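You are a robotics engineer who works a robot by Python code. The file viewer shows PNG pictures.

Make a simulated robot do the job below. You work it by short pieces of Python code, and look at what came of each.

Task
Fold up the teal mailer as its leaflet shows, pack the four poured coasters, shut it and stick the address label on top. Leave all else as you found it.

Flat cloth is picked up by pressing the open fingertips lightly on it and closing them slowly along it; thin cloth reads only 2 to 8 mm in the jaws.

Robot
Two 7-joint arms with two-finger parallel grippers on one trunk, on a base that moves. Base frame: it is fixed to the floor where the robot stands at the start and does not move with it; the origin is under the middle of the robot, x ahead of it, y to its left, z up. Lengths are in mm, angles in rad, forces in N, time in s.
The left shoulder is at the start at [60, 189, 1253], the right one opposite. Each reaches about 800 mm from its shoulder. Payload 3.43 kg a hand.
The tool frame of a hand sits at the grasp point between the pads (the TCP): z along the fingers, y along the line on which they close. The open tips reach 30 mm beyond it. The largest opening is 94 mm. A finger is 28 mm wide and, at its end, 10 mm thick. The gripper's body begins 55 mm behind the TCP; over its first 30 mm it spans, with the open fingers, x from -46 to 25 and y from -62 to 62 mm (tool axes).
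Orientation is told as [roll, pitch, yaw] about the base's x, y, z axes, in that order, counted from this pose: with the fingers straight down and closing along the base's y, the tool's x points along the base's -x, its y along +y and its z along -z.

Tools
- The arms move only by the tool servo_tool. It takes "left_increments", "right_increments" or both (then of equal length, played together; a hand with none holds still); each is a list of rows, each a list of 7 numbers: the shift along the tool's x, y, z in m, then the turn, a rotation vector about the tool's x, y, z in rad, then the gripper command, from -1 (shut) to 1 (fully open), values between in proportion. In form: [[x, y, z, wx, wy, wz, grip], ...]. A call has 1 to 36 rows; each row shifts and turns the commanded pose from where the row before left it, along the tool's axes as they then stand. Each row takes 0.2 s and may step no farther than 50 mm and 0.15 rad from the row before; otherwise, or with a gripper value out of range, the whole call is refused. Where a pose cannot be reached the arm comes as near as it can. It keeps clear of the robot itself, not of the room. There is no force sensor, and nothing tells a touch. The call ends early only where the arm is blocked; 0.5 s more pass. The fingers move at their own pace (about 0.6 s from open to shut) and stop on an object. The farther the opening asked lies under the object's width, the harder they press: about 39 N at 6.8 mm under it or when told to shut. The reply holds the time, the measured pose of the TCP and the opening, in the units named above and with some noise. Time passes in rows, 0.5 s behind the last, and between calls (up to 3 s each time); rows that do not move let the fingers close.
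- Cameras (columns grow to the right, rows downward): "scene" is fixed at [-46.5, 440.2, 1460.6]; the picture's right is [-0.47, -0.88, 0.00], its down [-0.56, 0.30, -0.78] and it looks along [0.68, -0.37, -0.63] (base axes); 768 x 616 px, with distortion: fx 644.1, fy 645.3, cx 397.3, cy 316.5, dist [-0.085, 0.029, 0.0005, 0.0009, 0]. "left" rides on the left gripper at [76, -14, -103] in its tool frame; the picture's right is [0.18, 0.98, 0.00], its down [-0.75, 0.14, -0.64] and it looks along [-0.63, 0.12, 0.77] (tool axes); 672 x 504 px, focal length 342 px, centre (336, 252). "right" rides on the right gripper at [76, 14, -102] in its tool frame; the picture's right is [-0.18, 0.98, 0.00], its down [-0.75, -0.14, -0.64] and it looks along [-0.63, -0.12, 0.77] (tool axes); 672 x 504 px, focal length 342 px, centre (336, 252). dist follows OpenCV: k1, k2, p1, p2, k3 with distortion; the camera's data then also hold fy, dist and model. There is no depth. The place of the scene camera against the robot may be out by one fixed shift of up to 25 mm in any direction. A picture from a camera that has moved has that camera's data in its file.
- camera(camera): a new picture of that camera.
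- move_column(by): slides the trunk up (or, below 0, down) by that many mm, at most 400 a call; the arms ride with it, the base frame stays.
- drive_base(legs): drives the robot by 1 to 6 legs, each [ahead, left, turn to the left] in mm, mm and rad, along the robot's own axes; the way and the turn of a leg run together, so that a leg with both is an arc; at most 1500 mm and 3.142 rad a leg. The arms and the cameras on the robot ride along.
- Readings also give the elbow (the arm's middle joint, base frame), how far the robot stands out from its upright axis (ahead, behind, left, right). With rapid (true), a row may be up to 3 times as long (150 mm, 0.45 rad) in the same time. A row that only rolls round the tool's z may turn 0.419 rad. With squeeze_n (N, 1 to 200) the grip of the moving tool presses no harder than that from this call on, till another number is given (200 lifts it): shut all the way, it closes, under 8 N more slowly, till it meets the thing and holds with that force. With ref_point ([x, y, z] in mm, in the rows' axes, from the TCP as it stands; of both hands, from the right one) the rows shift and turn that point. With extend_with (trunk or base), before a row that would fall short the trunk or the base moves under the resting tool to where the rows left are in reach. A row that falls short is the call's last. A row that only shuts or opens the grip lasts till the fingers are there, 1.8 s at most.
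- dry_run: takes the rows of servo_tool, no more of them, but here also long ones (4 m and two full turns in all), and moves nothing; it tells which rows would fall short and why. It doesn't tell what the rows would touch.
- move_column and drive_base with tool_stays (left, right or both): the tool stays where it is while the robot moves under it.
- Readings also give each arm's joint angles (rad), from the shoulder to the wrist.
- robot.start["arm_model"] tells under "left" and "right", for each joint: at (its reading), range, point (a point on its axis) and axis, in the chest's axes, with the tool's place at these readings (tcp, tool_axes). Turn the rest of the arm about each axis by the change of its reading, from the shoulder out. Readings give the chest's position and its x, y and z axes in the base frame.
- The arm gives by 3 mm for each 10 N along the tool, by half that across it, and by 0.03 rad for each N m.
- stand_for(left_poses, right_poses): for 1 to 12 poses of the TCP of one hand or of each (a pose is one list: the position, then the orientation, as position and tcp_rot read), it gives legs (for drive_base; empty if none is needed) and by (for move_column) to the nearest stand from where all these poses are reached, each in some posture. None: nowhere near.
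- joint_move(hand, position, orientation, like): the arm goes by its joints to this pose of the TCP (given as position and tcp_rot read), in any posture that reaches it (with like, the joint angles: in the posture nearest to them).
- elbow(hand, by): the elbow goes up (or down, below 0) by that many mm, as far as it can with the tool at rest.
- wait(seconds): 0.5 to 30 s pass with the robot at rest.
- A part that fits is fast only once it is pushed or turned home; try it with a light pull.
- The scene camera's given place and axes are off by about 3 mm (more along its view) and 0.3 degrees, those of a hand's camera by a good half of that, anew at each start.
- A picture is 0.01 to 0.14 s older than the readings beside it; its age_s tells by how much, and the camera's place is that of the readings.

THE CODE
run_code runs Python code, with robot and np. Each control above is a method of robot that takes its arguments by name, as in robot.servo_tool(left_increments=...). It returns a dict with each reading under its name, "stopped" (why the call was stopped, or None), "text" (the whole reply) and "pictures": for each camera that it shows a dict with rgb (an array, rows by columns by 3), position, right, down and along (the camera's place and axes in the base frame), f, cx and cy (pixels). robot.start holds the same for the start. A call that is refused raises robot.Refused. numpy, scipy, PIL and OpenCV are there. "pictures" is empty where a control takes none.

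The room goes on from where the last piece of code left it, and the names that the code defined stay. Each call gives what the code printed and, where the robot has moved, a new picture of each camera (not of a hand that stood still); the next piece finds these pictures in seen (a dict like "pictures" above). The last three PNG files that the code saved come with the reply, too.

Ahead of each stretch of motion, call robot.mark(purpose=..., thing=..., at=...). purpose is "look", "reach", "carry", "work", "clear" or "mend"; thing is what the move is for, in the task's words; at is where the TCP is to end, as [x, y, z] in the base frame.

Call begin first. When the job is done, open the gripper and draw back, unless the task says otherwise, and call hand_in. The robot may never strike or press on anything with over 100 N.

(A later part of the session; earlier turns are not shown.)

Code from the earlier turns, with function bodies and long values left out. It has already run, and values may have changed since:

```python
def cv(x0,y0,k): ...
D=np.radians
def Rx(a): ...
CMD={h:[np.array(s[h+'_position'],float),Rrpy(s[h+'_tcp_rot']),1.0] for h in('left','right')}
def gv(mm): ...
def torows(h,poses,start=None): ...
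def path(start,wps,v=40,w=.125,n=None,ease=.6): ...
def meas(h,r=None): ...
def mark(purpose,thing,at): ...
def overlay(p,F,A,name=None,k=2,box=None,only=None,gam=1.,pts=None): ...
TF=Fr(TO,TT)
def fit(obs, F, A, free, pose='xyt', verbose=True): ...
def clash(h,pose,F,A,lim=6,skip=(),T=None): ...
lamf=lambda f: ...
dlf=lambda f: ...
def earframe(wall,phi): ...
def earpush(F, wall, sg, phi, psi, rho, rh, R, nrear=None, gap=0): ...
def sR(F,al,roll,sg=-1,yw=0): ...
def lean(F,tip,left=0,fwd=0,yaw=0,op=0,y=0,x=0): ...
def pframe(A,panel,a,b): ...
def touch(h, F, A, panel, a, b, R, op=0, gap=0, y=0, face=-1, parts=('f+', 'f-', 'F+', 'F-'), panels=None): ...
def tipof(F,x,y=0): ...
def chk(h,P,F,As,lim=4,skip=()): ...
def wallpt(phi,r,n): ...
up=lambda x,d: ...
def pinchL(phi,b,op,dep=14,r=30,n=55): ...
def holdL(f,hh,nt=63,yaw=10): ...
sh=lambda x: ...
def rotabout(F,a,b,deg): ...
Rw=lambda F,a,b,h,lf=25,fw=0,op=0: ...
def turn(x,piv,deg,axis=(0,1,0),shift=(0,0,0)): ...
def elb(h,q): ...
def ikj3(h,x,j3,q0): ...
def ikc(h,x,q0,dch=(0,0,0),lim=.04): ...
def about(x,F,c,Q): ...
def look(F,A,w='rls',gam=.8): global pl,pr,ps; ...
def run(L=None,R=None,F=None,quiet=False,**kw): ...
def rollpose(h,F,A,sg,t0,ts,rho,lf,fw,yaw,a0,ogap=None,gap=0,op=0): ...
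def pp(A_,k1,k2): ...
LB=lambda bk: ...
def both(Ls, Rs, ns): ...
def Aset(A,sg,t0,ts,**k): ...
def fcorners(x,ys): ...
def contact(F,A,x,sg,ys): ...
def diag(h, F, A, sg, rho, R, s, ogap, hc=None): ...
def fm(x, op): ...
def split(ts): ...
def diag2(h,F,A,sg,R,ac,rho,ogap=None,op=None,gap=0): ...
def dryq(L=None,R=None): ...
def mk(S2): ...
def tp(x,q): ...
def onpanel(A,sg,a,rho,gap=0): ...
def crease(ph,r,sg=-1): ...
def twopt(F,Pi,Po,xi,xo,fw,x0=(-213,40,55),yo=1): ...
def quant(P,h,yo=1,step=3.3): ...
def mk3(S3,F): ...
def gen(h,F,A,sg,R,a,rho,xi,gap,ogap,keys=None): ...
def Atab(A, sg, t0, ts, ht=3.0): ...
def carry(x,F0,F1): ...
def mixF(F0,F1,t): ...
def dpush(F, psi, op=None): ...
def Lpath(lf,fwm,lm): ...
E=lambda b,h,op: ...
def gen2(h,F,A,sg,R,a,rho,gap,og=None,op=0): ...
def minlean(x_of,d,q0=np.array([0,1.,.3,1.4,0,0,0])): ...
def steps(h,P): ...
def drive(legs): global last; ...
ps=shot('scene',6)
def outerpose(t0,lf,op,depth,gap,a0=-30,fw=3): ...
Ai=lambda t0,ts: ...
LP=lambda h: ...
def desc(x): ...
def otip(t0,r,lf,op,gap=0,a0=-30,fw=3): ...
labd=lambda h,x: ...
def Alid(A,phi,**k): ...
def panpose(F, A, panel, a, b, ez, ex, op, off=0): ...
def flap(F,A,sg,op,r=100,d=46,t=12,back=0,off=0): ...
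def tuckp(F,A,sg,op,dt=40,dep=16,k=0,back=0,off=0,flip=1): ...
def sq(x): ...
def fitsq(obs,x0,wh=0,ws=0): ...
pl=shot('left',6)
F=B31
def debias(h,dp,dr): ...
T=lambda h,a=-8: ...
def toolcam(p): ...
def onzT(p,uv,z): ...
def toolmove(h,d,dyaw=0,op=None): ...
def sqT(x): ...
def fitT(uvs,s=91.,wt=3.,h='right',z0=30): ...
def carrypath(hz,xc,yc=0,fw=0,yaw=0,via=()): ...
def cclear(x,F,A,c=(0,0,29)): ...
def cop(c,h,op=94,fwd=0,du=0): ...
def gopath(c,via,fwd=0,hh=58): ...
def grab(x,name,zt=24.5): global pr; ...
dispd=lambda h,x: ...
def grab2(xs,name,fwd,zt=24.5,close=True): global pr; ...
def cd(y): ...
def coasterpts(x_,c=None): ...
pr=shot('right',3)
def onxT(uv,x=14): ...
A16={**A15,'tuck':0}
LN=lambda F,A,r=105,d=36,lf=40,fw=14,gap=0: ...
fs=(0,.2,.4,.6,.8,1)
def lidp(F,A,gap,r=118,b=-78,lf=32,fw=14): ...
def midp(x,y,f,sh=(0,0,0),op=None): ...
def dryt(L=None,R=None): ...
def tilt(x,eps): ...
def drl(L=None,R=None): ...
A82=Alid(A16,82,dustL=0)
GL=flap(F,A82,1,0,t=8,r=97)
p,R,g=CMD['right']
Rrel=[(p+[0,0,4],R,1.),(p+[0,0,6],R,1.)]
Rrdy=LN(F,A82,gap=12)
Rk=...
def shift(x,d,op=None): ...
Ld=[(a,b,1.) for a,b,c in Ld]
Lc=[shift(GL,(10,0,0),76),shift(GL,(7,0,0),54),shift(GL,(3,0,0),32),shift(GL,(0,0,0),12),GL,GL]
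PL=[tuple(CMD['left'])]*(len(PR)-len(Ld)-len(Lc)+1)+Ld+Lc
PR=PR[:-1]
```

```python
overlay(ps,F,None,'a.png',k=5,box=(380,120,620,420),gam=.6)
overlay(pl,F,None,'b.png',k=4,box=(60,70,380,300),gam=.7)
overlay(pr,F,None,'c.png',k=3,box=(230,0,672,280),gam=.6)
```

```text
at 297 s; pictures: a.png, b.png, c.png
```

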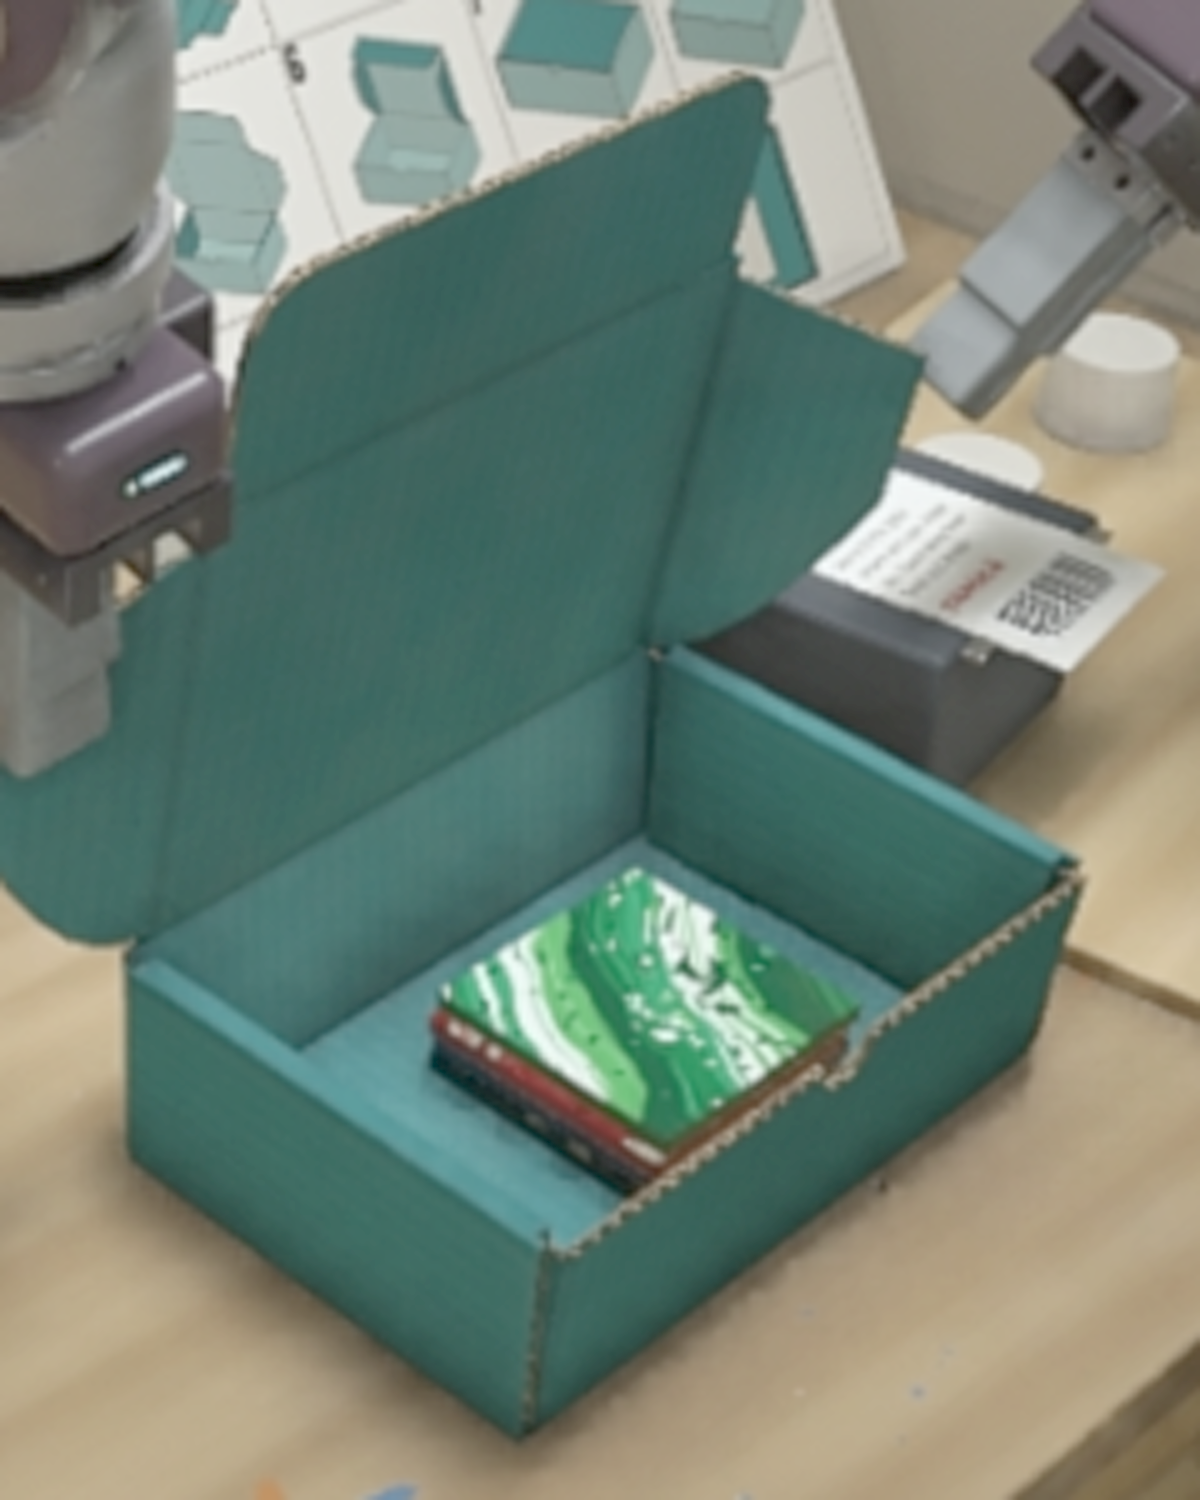

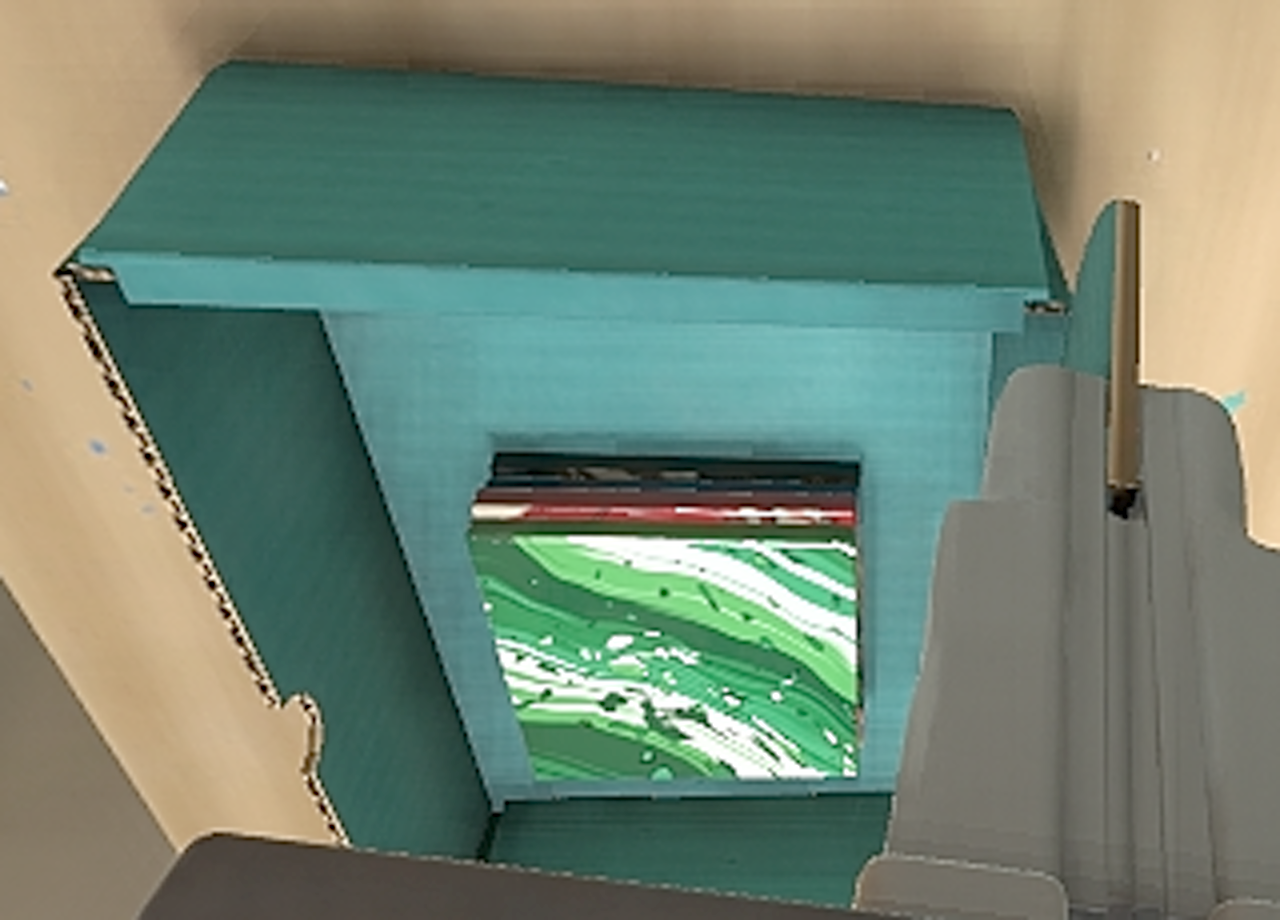

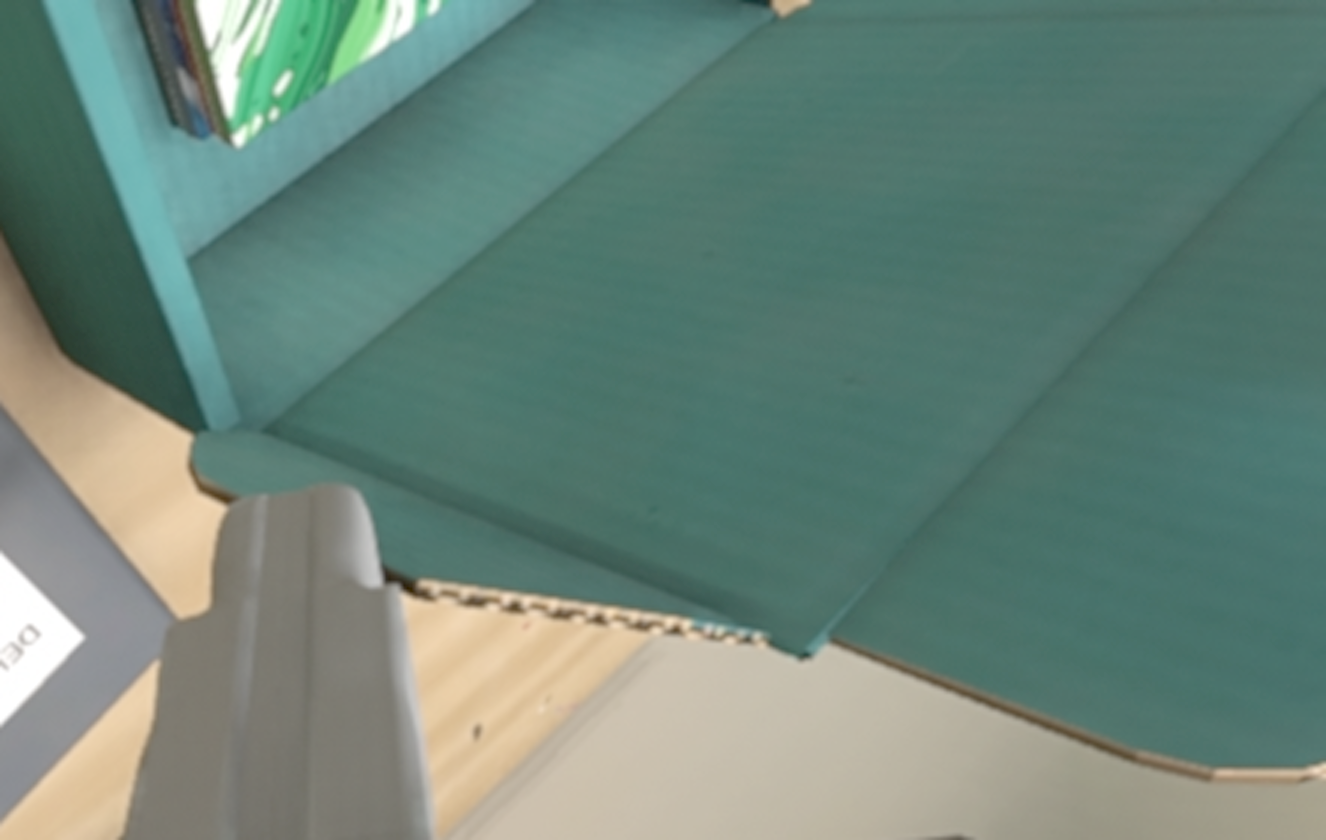

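```python
ca_=cv(380,120,5);cb_=cv(60,70,4);cc_=cv(230,0,3)
obs=[(ps,'outL',-77.5,118,ca_(520,1437)),(ps,'outL',77.5,118,ca_(131,1160)),(ps,'front',-149.5,-116,ca_(1082,880)),(ps,'front',-149.5,116,ca_(553,1252)),(ps,'front',-76,-116,ca_(1029,1050)),
 (ps,'dustR',268,-171,ca_(922,357)),(ps,'dustR',214,-171,ca_(880,497)),(ps,'lid',297,-107,ca_(737,257)),
 (pl,'front',-149.5,116,cb_(63,272)),(pl,'outL',-77.5,118,cb_(222,66)),(pl,'outL',77.5,118,cb_(1013,114)),(pl,'outL',77.5,191,cb_(1045,293)),(pl,'outL',-77.5,191,cb_(78,255)),(pl,'dustL',214,171,cb_(1128,205)),(pl,'dustL',268,171,cb_(1124,490)),
 (pr,'outR',77.5,-118,cc_(64,350)),(pr,'lid',297,-108,cc_(805,652)),(pr,'lid',149,-107,cc_(272,430)),(pr,'lid',149,107,cc_(778,15)),(pr,'dustR',268,-171,cc_(418,590))]
_,_=fit(obs,F,A82,['front','back','lid','dustL','dustR'],pose='all')
B32,A17=fit(obs,F,A82,['front','back','lid','dustL','dustR'])
print(TF.inv(B32.p(0,0,0)),np.degrees(B32.th-TF.th))
look(B32,A17,'rls')
```

```text
shift [ 7.2 -5.   2.3] rot [-0.4 -0.5  4. ] {'front': np.float64(86.9), 'back': np.float64(86.0), 'lid': np.float64(11.3), 'dustL': np.float64(-4.9), 'dustR': np.float64(40.4)} res [ 0.7  1.2 -0.4 -1.4  0.4 -2.   1.8 -0.6 -0.6  0.5  2.4 -1.   1.5  0.5
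  1.7 -0.6  0.2 -0.3 -0.6 -1.4  0.8 -1.2 -0.4  1.2 -0.4  0.9  0.1 -1.6
  0.2 -0.5  4.4  1.  -0.4  0.5 -1.1 -0.5 -0.2  1.1 -0.2  0. ]
shift [ 7.4 -4.8  0. ] rot [-0.  -0.   4.2] {'front': np.float64(86.2), 'back': np.float64(86.6), 'lid': np.float64(10.3), 'dustL': np.float64(-4.5), 'dustR': np.float64(41.4)} res [ 1.   1.7 -0.5 -0.1  0.  -1.1  2.5 -0.3 -1.2  1.5  1.2  0.6  0.6  2.2
  0.3  0.7  0.2  0.1 -0.7 -1.6  0.2 -3.  -0.2 -0.4  1.1  1.4 -0.8 -2.5
  1.1 -1.4  2.9 -0.1 -9.1  2.2 -4.1 -1.7 -2.3  0.3 -5.9 -0. ]
[ 182.8 -476.8    0. ] 1.7550097072257802
at 297 s; pictures: b.png, c.png, a.png
```

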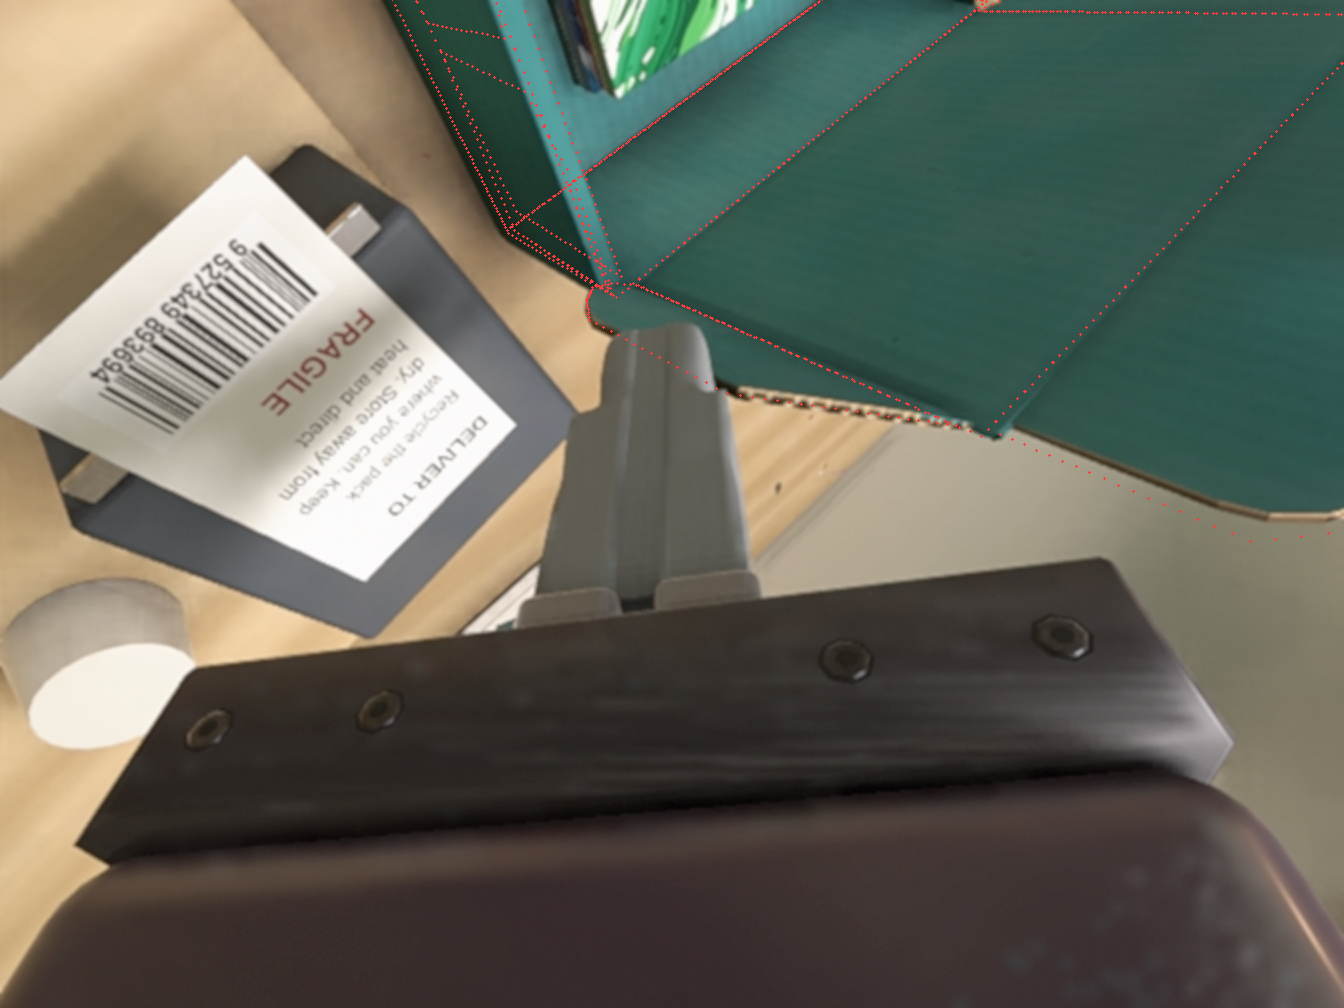

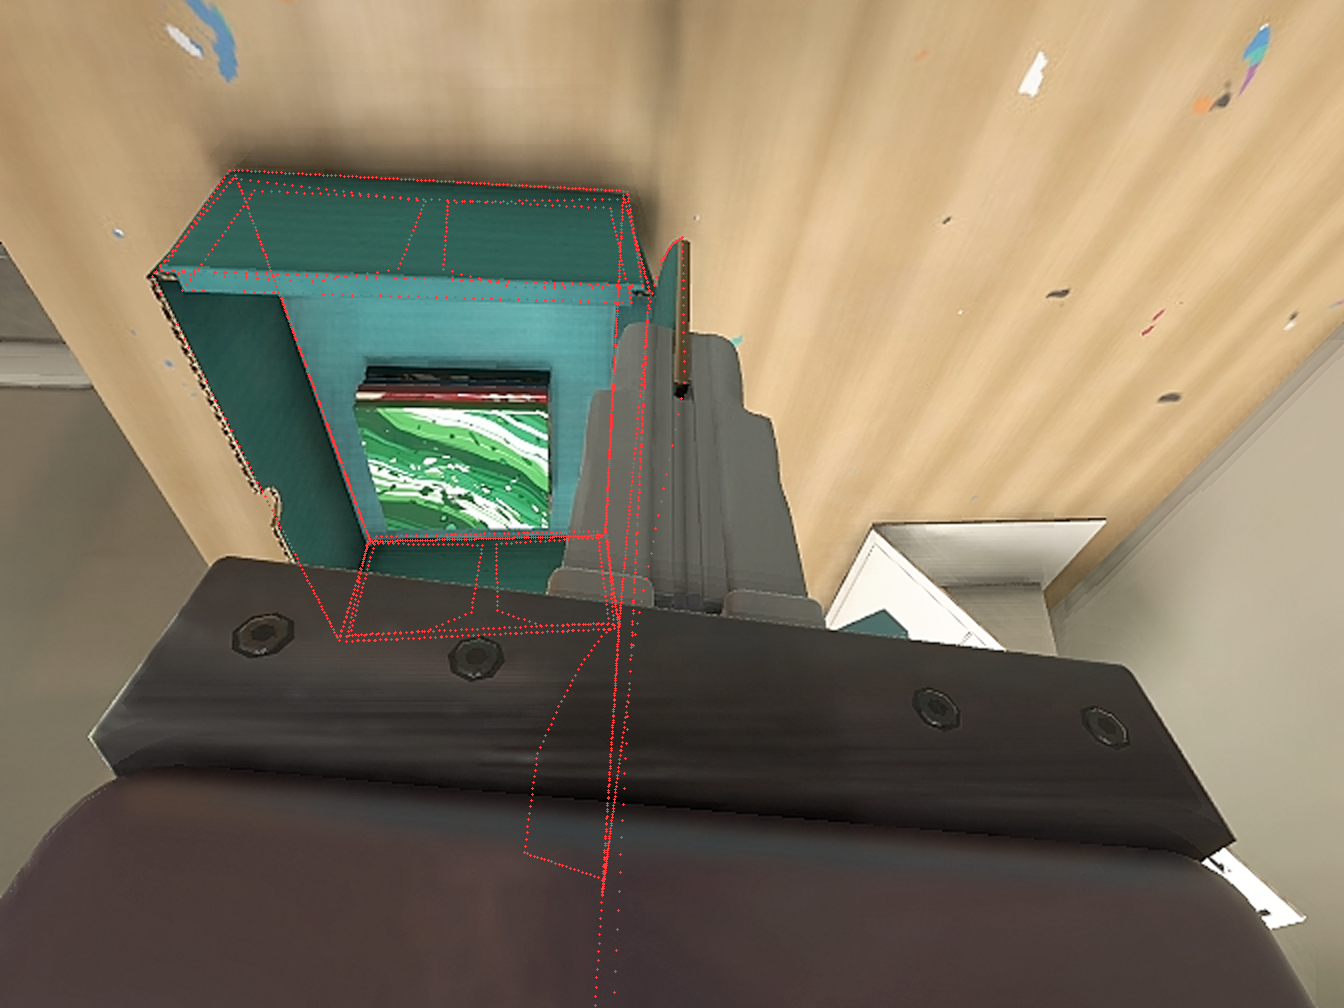

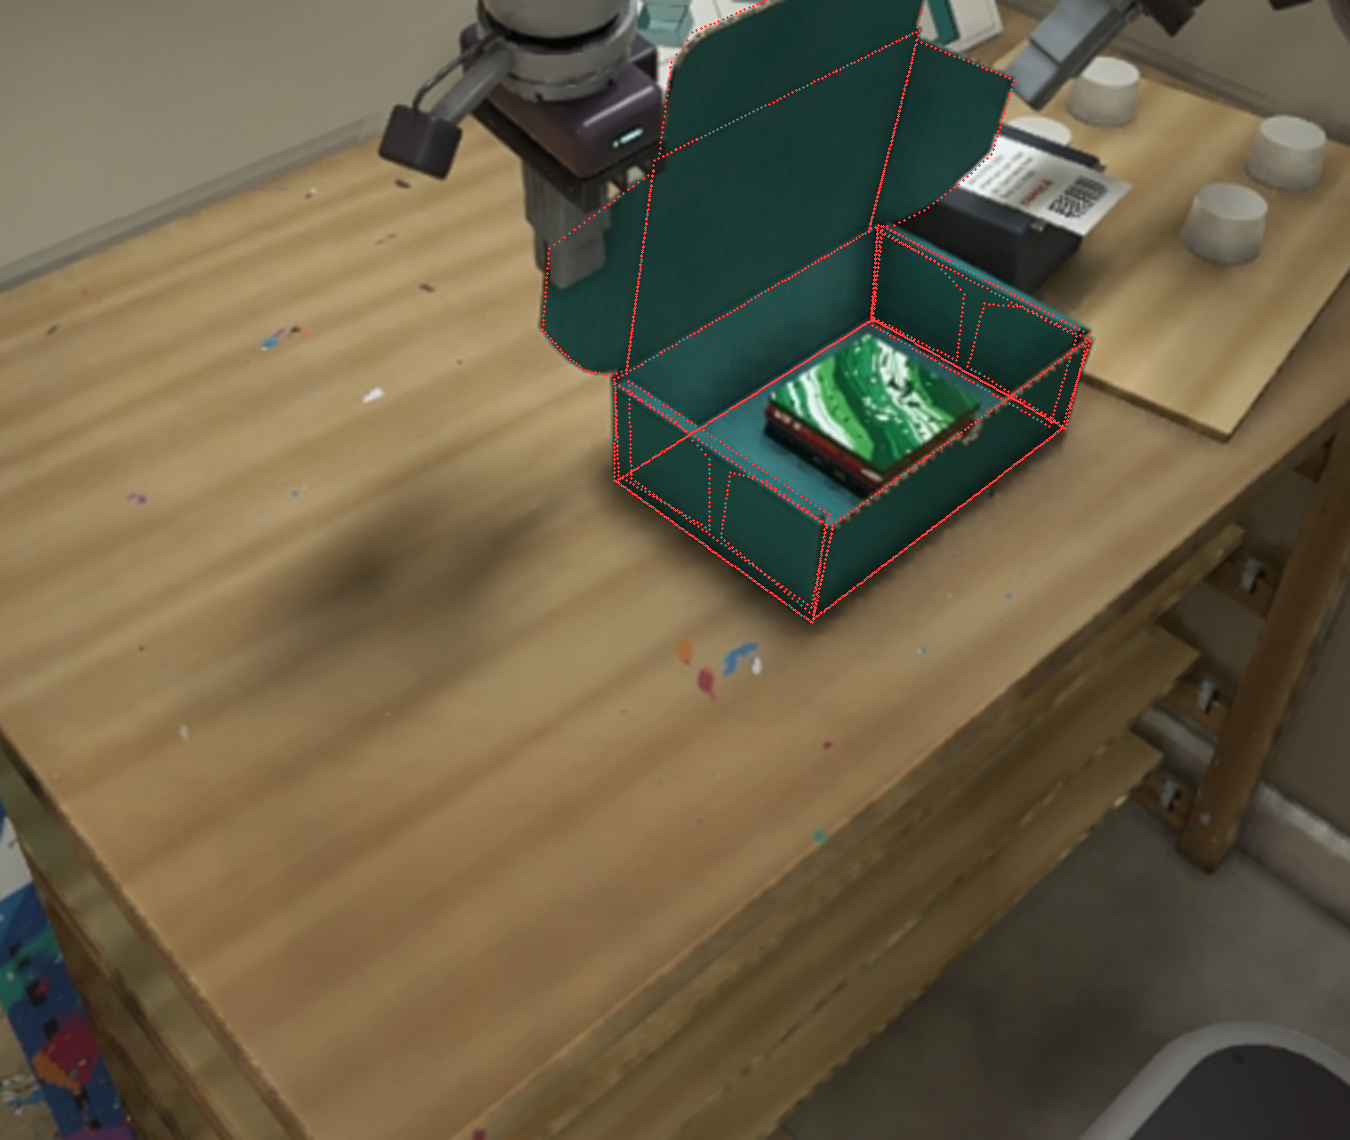

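```python
F=B32
def pfr(F,A,panel,a,b):
    o,ea,eb,n=pframe(A,panel,a,b);return F.p(o),F.R@np.c_[ea,eb,n]
def rigid(x,F0,A0,F1,A1,panel,a,b):
    o0,M0=pfr(F0,A0,panel,a,b);o1,M1=pfr(F1,A1,panel,a,b);Q=M1@M0.T;return (o1+Q@(x[0]-o0),Q@x[1],x[2])
G0=tuple(CMD['left']);Gm=meas('left')
o0,M0=pfr(F,A17,'dustL',149,107);print('tip in flap',M0.T@(Gm[0]+Gm[1][:,2]*30-o0),'axes',(M0.T@Gm[1]).round(3))
ph0=180-A17['back']-A17['lid'];print(ph0)
HL=lambda A,dz=-1:up(rigid(G0,F,A17,F,A,'dustL',249,153),dz)
n=15;tt=np.linspace(0,1,n+1)[1:]
dL=A17['dustL']+(95-A17['dustL'])*np.interp(tt,[0,2/15,3/15,14/15,1],[0,0,.04,.96,1])
dRr=np.interp(tt,[0,2/15,4/15,8/15,1],[30,42,58,80,101])
Af=[Alid(A17,ph0,dustL=a,dustR=b) for a,b in zip(dL,dRr)]
PL=[HL(A_) for A_ in Af];PR=[LN(F,A_) for A_ in Af]
from scipy.ndimage import uniform_filter1d
PR[0]=midp(tuple(CMD['right']),PR[1],.55,(2,-3,0))
for l_,r_,A_ in zip(PL,PR,Af): print(round(A_['dustL']),round(A_['dustR']),tipof(F,l_),clash('left',l_,F,A_,lim=6,skip=('dustL',)),F.inv(r_[0]+r_[1][:,2]*30).round(1),clash('right',r_,F,A_,lim=6,skip=('dustR',)))
print(tipof(F,tuple(CMD['right'])),steps('left',PL),steps('right',PR),drl(L=PL,R=PR))
```

```text
tip in flap [98.7 48.7 -2.2] axes [[-0.2  0.  -1. ]
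 [ 1.   0.  -0.2]
 [-0.  -1.  -0. ]]
83.0559062985367
-4 36 [ 74. 153. 170.] [] [  43.3 -154.   177.6] []
-4 42 [ 74. 153. 170.] [] [  54.4 -143.5  177.9] []
-1 50 [ 70. 153. 170.] [] [  48.8 -140.5  177.2] []
8 58 [ 64. 153. 169.] [] [  44.1 -137.1  176.6] []
16 64 [ 57. 152. 168.] [] [  41.1 -134.2  176.3] []
24 69 [ 51. 149. 167.] [] [  38.1 -130.2  175.9] []
33 74 [ 45. 146. 167.] [] [  35.7 -125.8  175.6] []
41 80 [ 40. 143. 166.] [] [  33.9 -121.6  175.4] []
49 83 [ 35. 138. 165.] [] [  33.1 -119.3  175.3] []
58 86 [ 31. 133. 165.] [] [  32.5 -117.   175.2] []
66 89 [ 27. 127. 165.] [] [  32.  -115.1  175.2] []
74 92 [ 25. 121. 164.] [] [  31.6 -113.2  175.1] []
83 95 [ 24. 114. 164.] [] [  31.3 -111.8  175.1] []
91 98 [ 23. 108. 164.] [] [  31.1 -109.9  175.1] []
95 101 [ 23. 104. 164.] [] [  30.9 -108.5  175. ] []
[  25. -160.  177.] (np.float64(7.3), np.float64(0.145)) (np.float64(19.6), np.float64(0.041)) every row is in reach
at 297 s; pictures: scene
```

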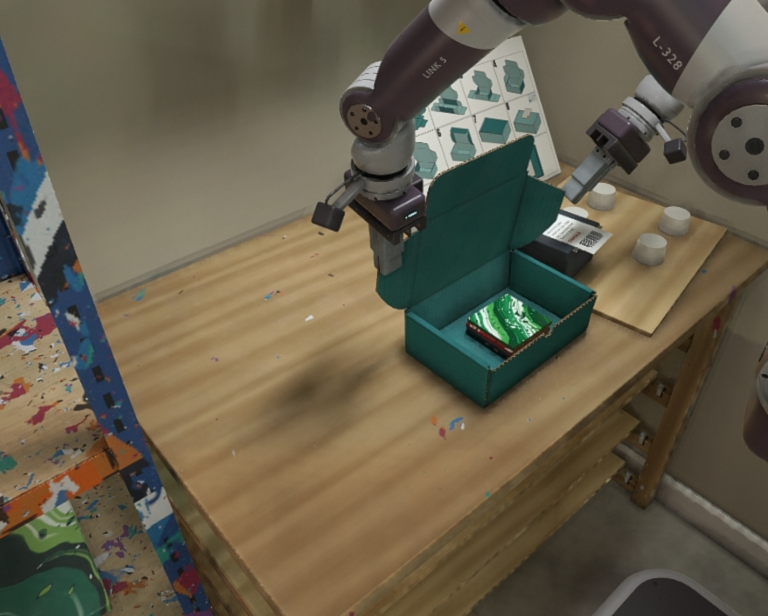

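```python
pm,Rm_=meas('right');print(clash('right',(pm,Rm_,-1.),F,A17,lim=20))
R0=tuple(CMD['right'])
pre=[shift(R0,(8,-10,0)),midp(R0,PR[1],.85,(2,-17,0)),shift(PR[1],(2,-6,0))]
for x in pre: print(tipof(F,x),clash('right',x,F,A17,lim=12))
overlay(pr,F,A17,'c.png',k=6,box=(270,120,450,260),gam=.6,only=['dustR'])
```

```text
[('f+', 'dustR', 0), ('f-', 'dustR', 7)]
[  33. -170.  177.] [('f+', 'dustR', 5)]
[  52. -163.  178.] [('f+', 'dustR', 9)]
[  56. -149.  178.] [('f+', 'dustR', 5), ('f-', 'dustR', 8)]
at 297 s; pictures: c.png
```

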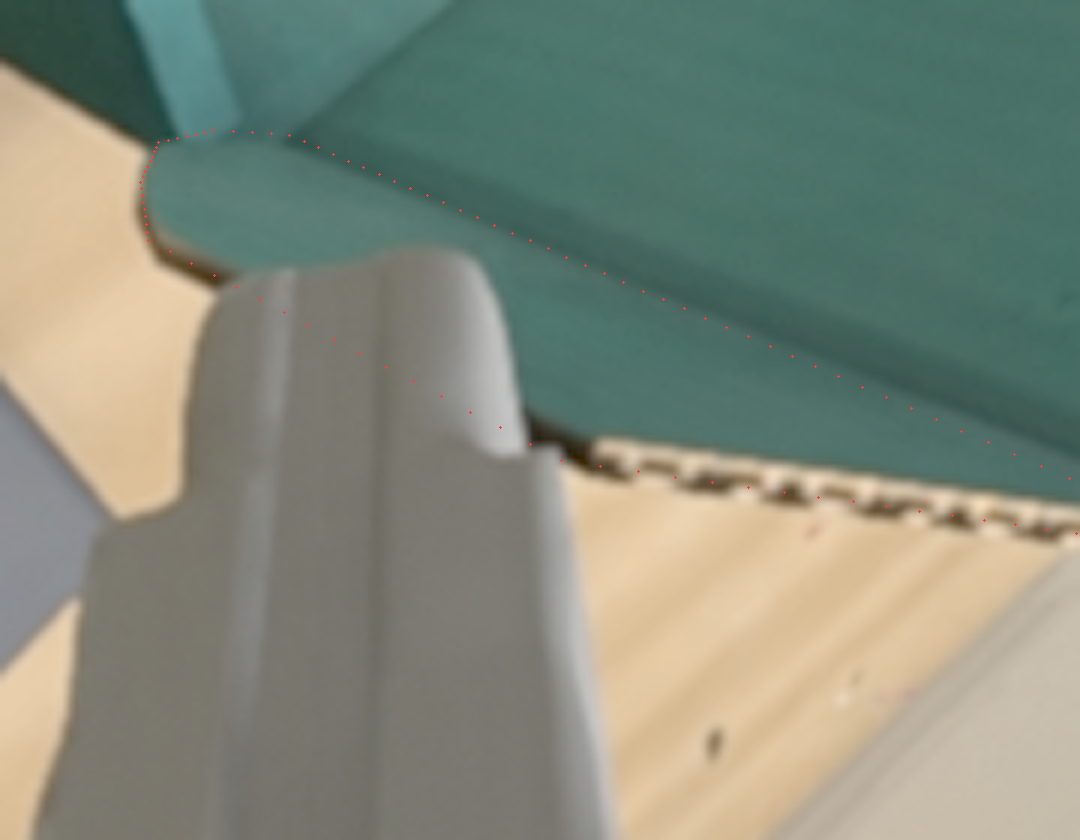

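```python
pre=[shift(R0,(2,-13,0)),midp(R0,PR[1],.8,(2,-20,0)),shift(PR[1],(2,-8,0))]
PRa=pre+PR[1:10];PLa=[PL[0]]*3+PL[1:10]
print(steps('left',PLa),steps('right',PRa),drl(L=PLa,R=PRa))
mark('work','dust flaps of the teal mailer',PLa[-1][0])
run(L=PLa,R=PRa,F=F)
look(F,Af[9],'rls')
```

```text
(np.float64(7.3), np.float64(0.145)) (np.float64(25.0), np.float64(0.059)) every row is in reach
left at [ 23.2 134.8 196.8] err [-0.   0.3  2.9] rot err mrad [-12.6  -2.8  -9.6] open 2.0 q [0.14, 0.7, -0.09, 1.98, 0.37, 0.33, -1.01]
right at [  26.2 -134.8  197.7] err [1.  0.9 0.2] rot err mrad [-9.8  1.  -3. ] open 0.0 q [-0.04, 0.33, 0.9, 1.24, 1.15, 0.72, -0.82]
at 300 s; pictures: scene, right, left, b.png, c.png, a.png
```

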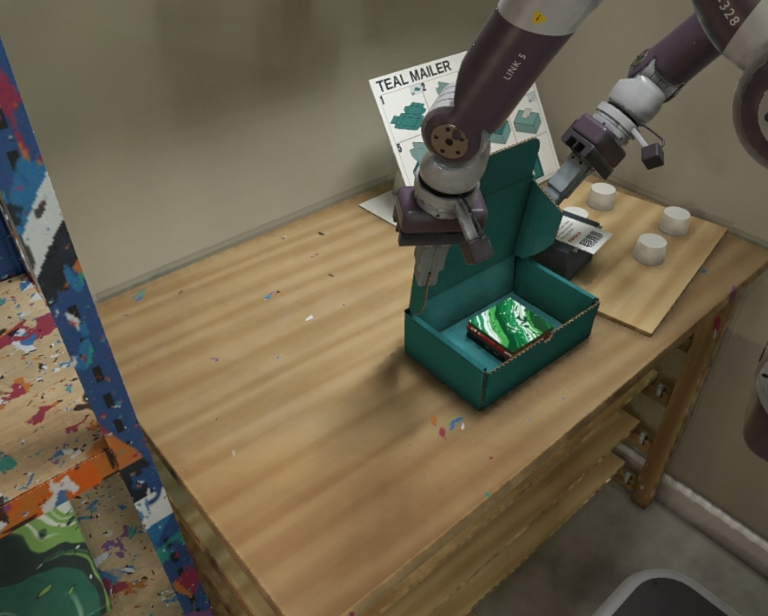

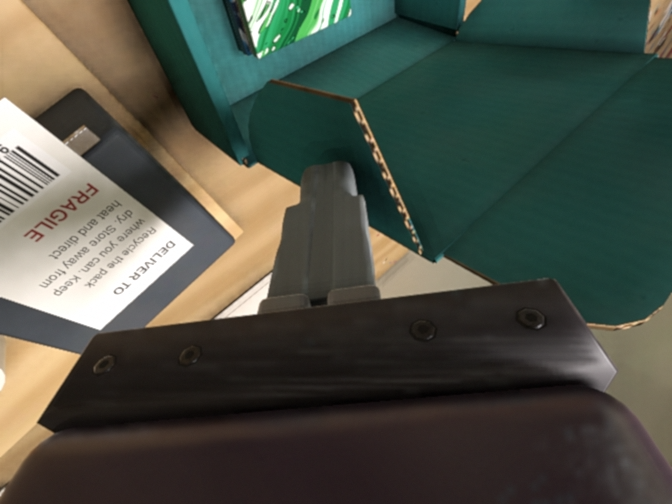

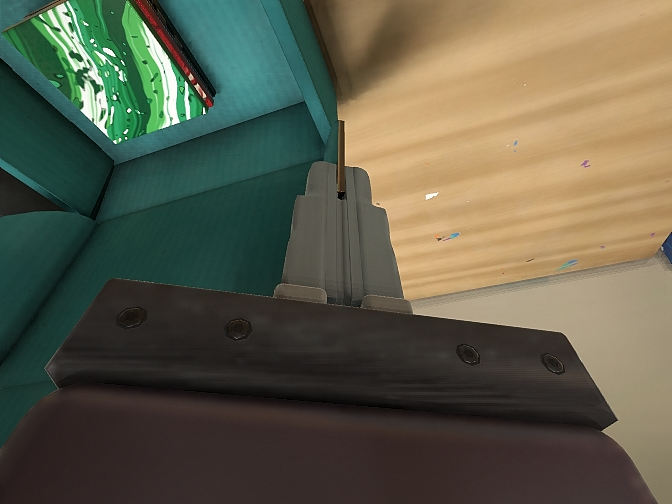

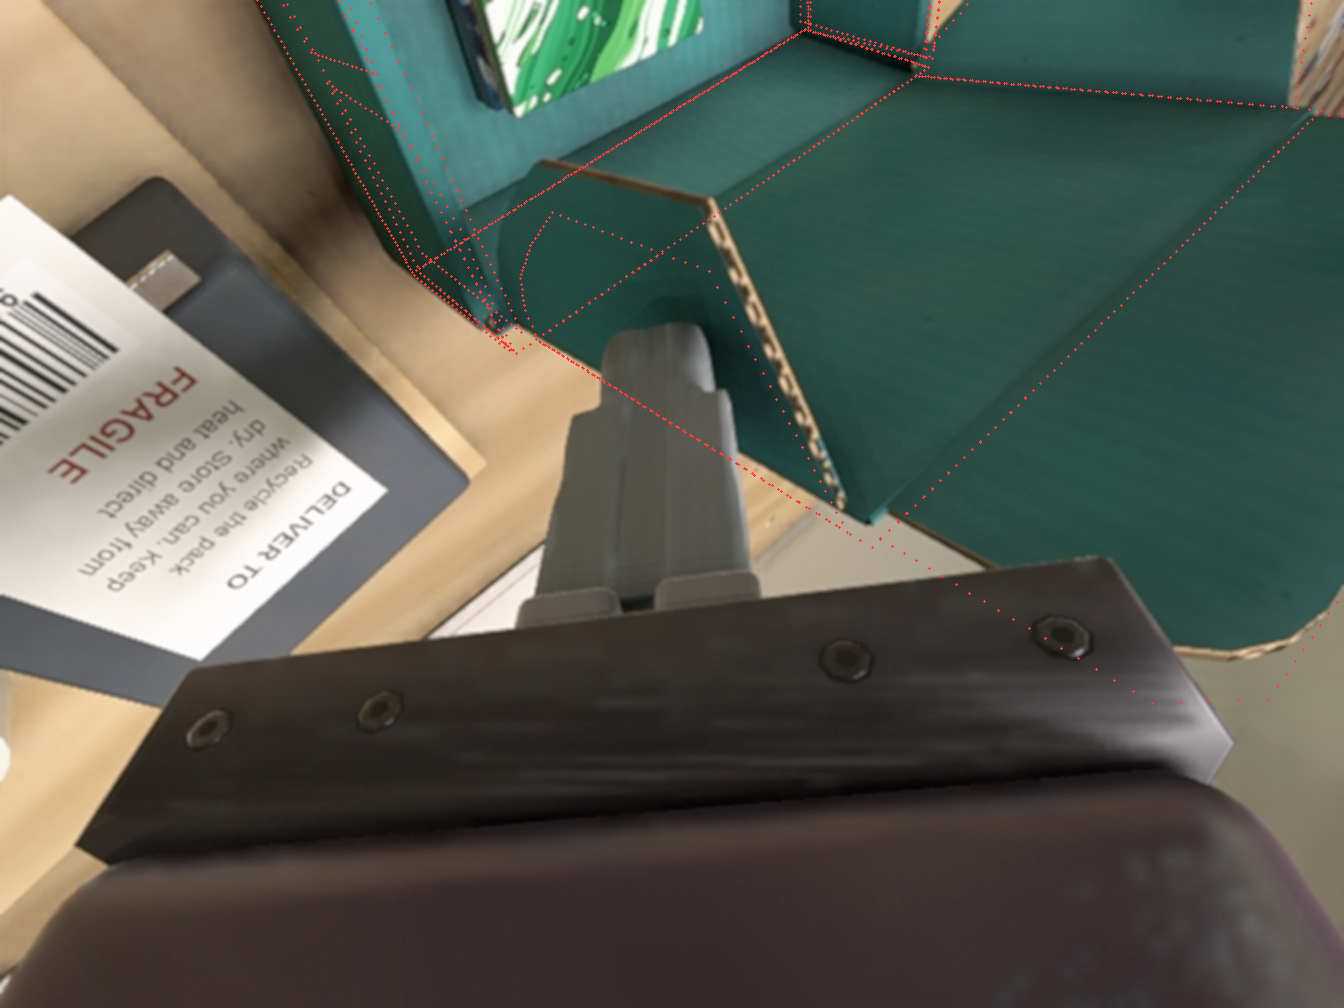

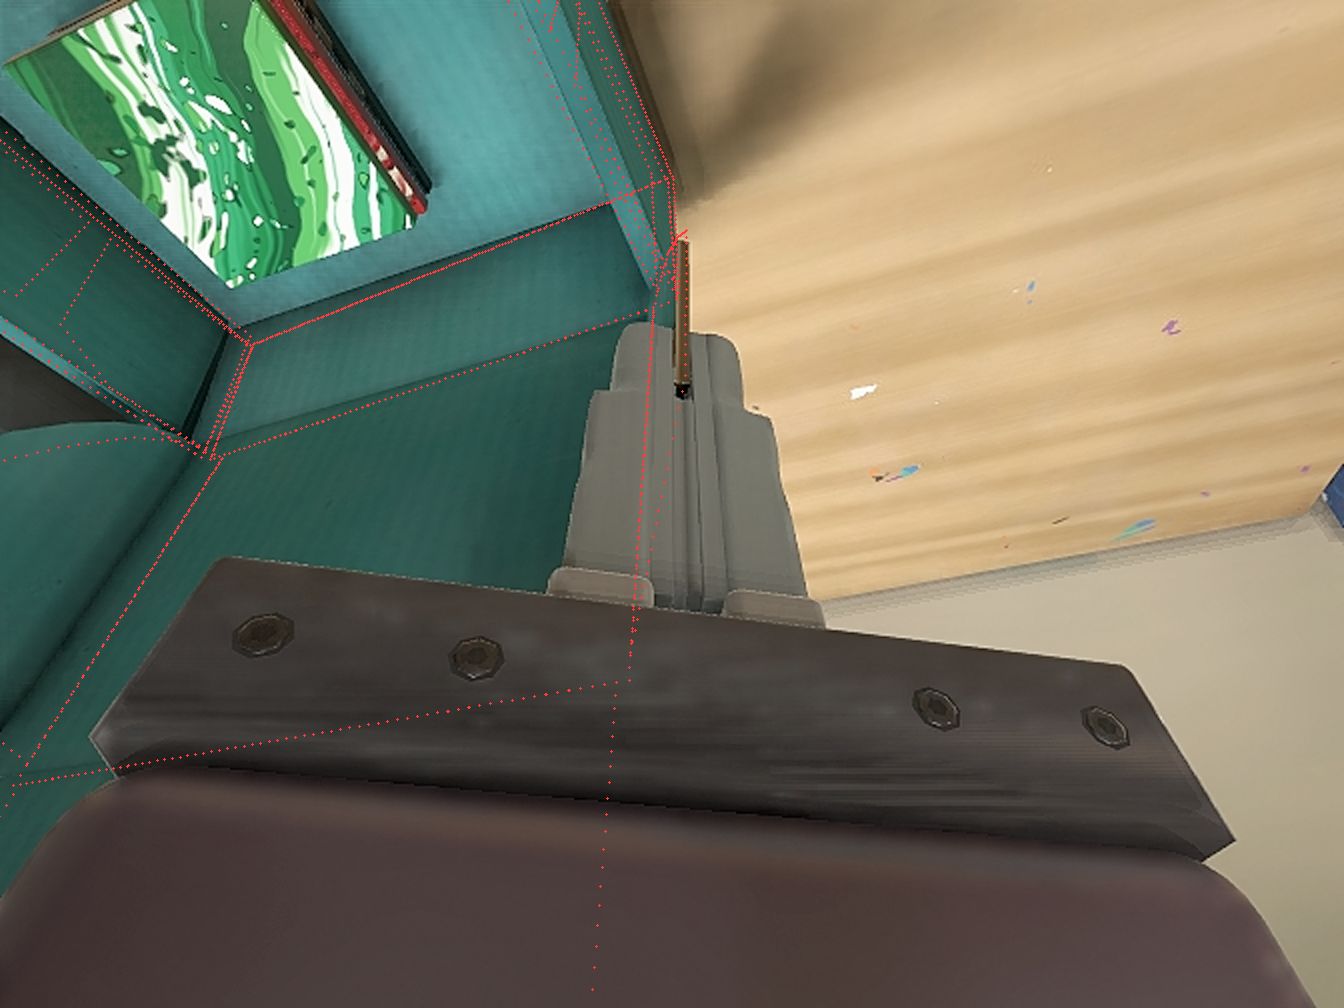

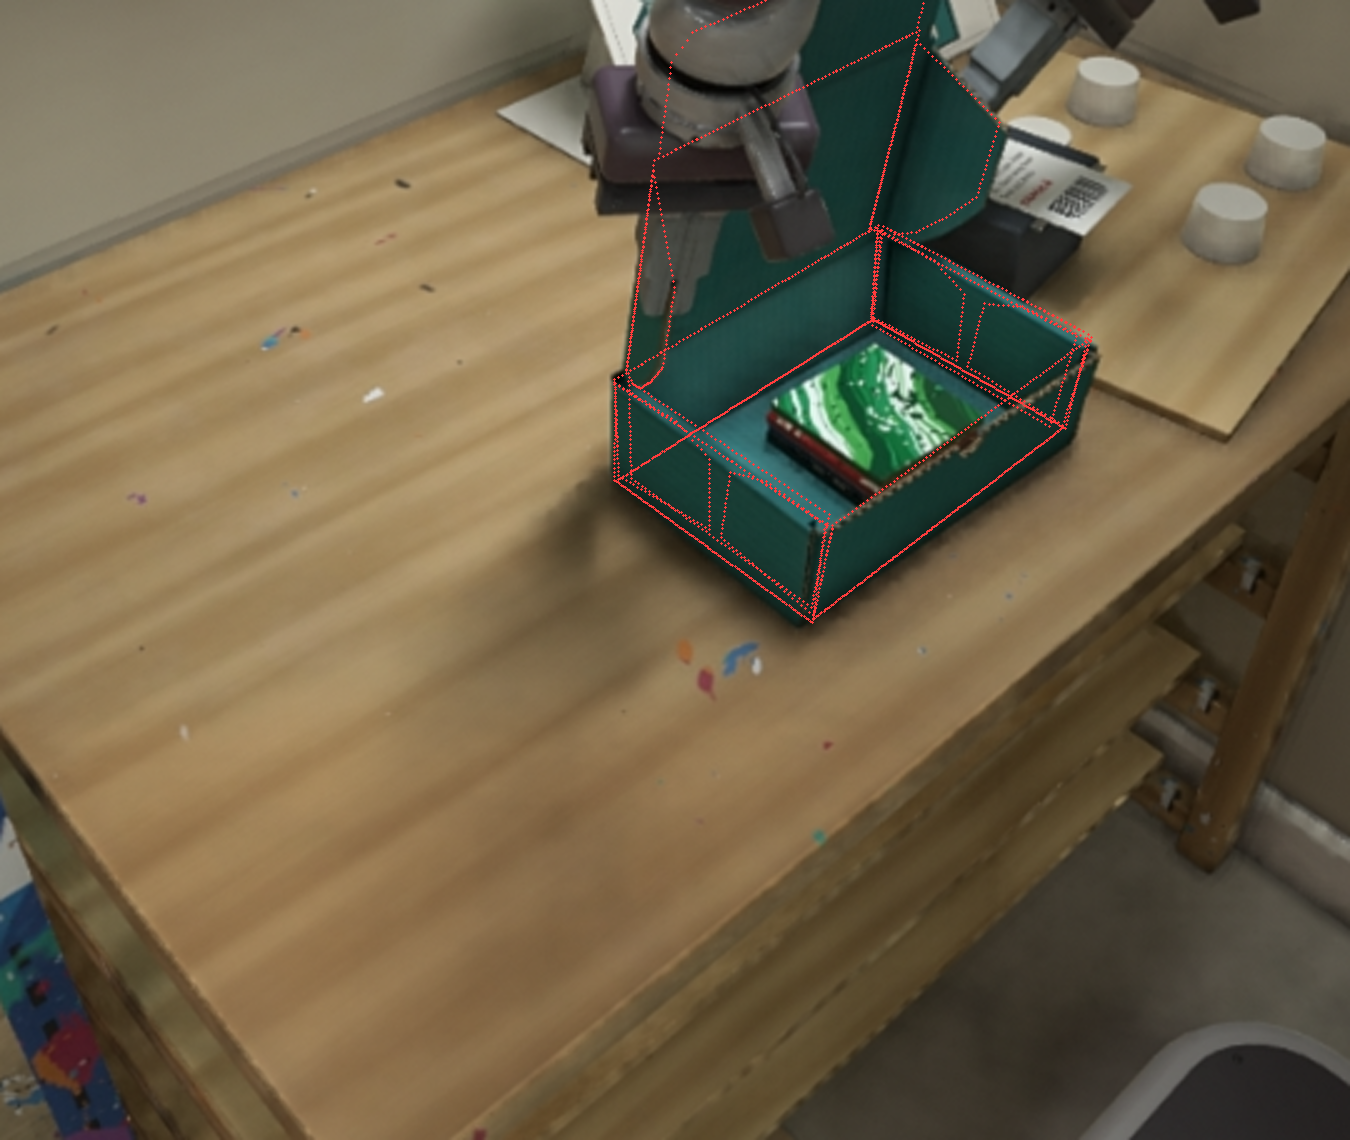

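```python
s25=cv(160,160,2.5);c2=cv(0,0,2)
obs=[(ps,'outL',-77.5,118,s25(801,626)),(ps,'outL',77.5,118,s25(614,481)),(ps,'front',-149.5,-116,s25(1097,355)),(ps,'front',-149.5,116,s25(816,531)),(ps,'front',-76,-116,s25(1074,441)),
 (pl,'lid',149,-107,c2(196,449)),(pl,'dustL',214,171,c2(683,243)),(pl,'dustL',268,171,c2(682,385)),(pl,'lid',149,107,c2(648,313)),
 (pr,'outR',77.5,-118,c2(390,247)),(pr,'lid',297,-108,c2(871,521)),(pr,'lid',149,107,c2(918,76)),(pr,'dustR',268,-171,c2(711,203)),(pr,'dustR',214,-171,c2(543,162)),(pr,'back',149,-116,c2(492,330)),(pr,'dustL',290,107,c2(1290,104))]
_,_=fit(obs,F,Af[9],['front','back','lid','dustL','dustR'],pose='all')
B33,A18=fit(obs,F,Af[9],['front','back','lid','dustL','dustR'])
print(TF.inv(B33.p(0,0,0)),np.degrees(B33.th-TF.th))
look(B33,A18,'r')
o0,M0=pfr(B33,A18,'dustR',149,-107);pm,Rm_=meas('right');print('R tip in flap',M0.T@(pm+Rm_[:,2]*30-o0))
```

```text
shift [-6.9  2.7  0.1] rot [-0.  -0.5 -3.6] {'front': np.float64(89.1), 'back': np.float64(84.7), 'lid': np.float64(11.8), 'dustL': np.float64(60.7), 'dustR': np.float64(85.5)} res [ 0.5  1.4  1.1 -1.8  0.8 -1.4  0.6 -0.8 -0.4  1.8  0.1 -3.7 -0.  -1.9
  0.3 -0.5  0.1  0.2  1.5  0.3  0.1  1.8 -2.7  2.9 -0.1  0.3 -0.5 -2.4
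  3.3 -0.1  0.8  5.2]
shift [-6.4  2.9  0. ] rot [-0.  -0.  -3.6] {'front': np.float64(88.1), 'back': np.float64(85.7), 'lid': np.float64(11.1), 'dustL': np.float64(60.9), 'dustR': np.float64(85.6)} res [ 0.1  1.   0.7 -1.5  0.9 -1.5  0.6 -1.  -0.7  1.5  0.5 -4.5 -0.  -2.5
  0.3 -0.8  0.4 -0.6  1.6  0.3 -1.1  1.3 -3.1  2.5 -0.2  0.4 -0.3 -2.8
  3.  -0.9 -0.6  5.6]
[ 176.3 -474.     0. ] -1.815872973513466
R tip in flap [103.4 -22.9  -7.8]
at 300 s; pictures: b.png
```

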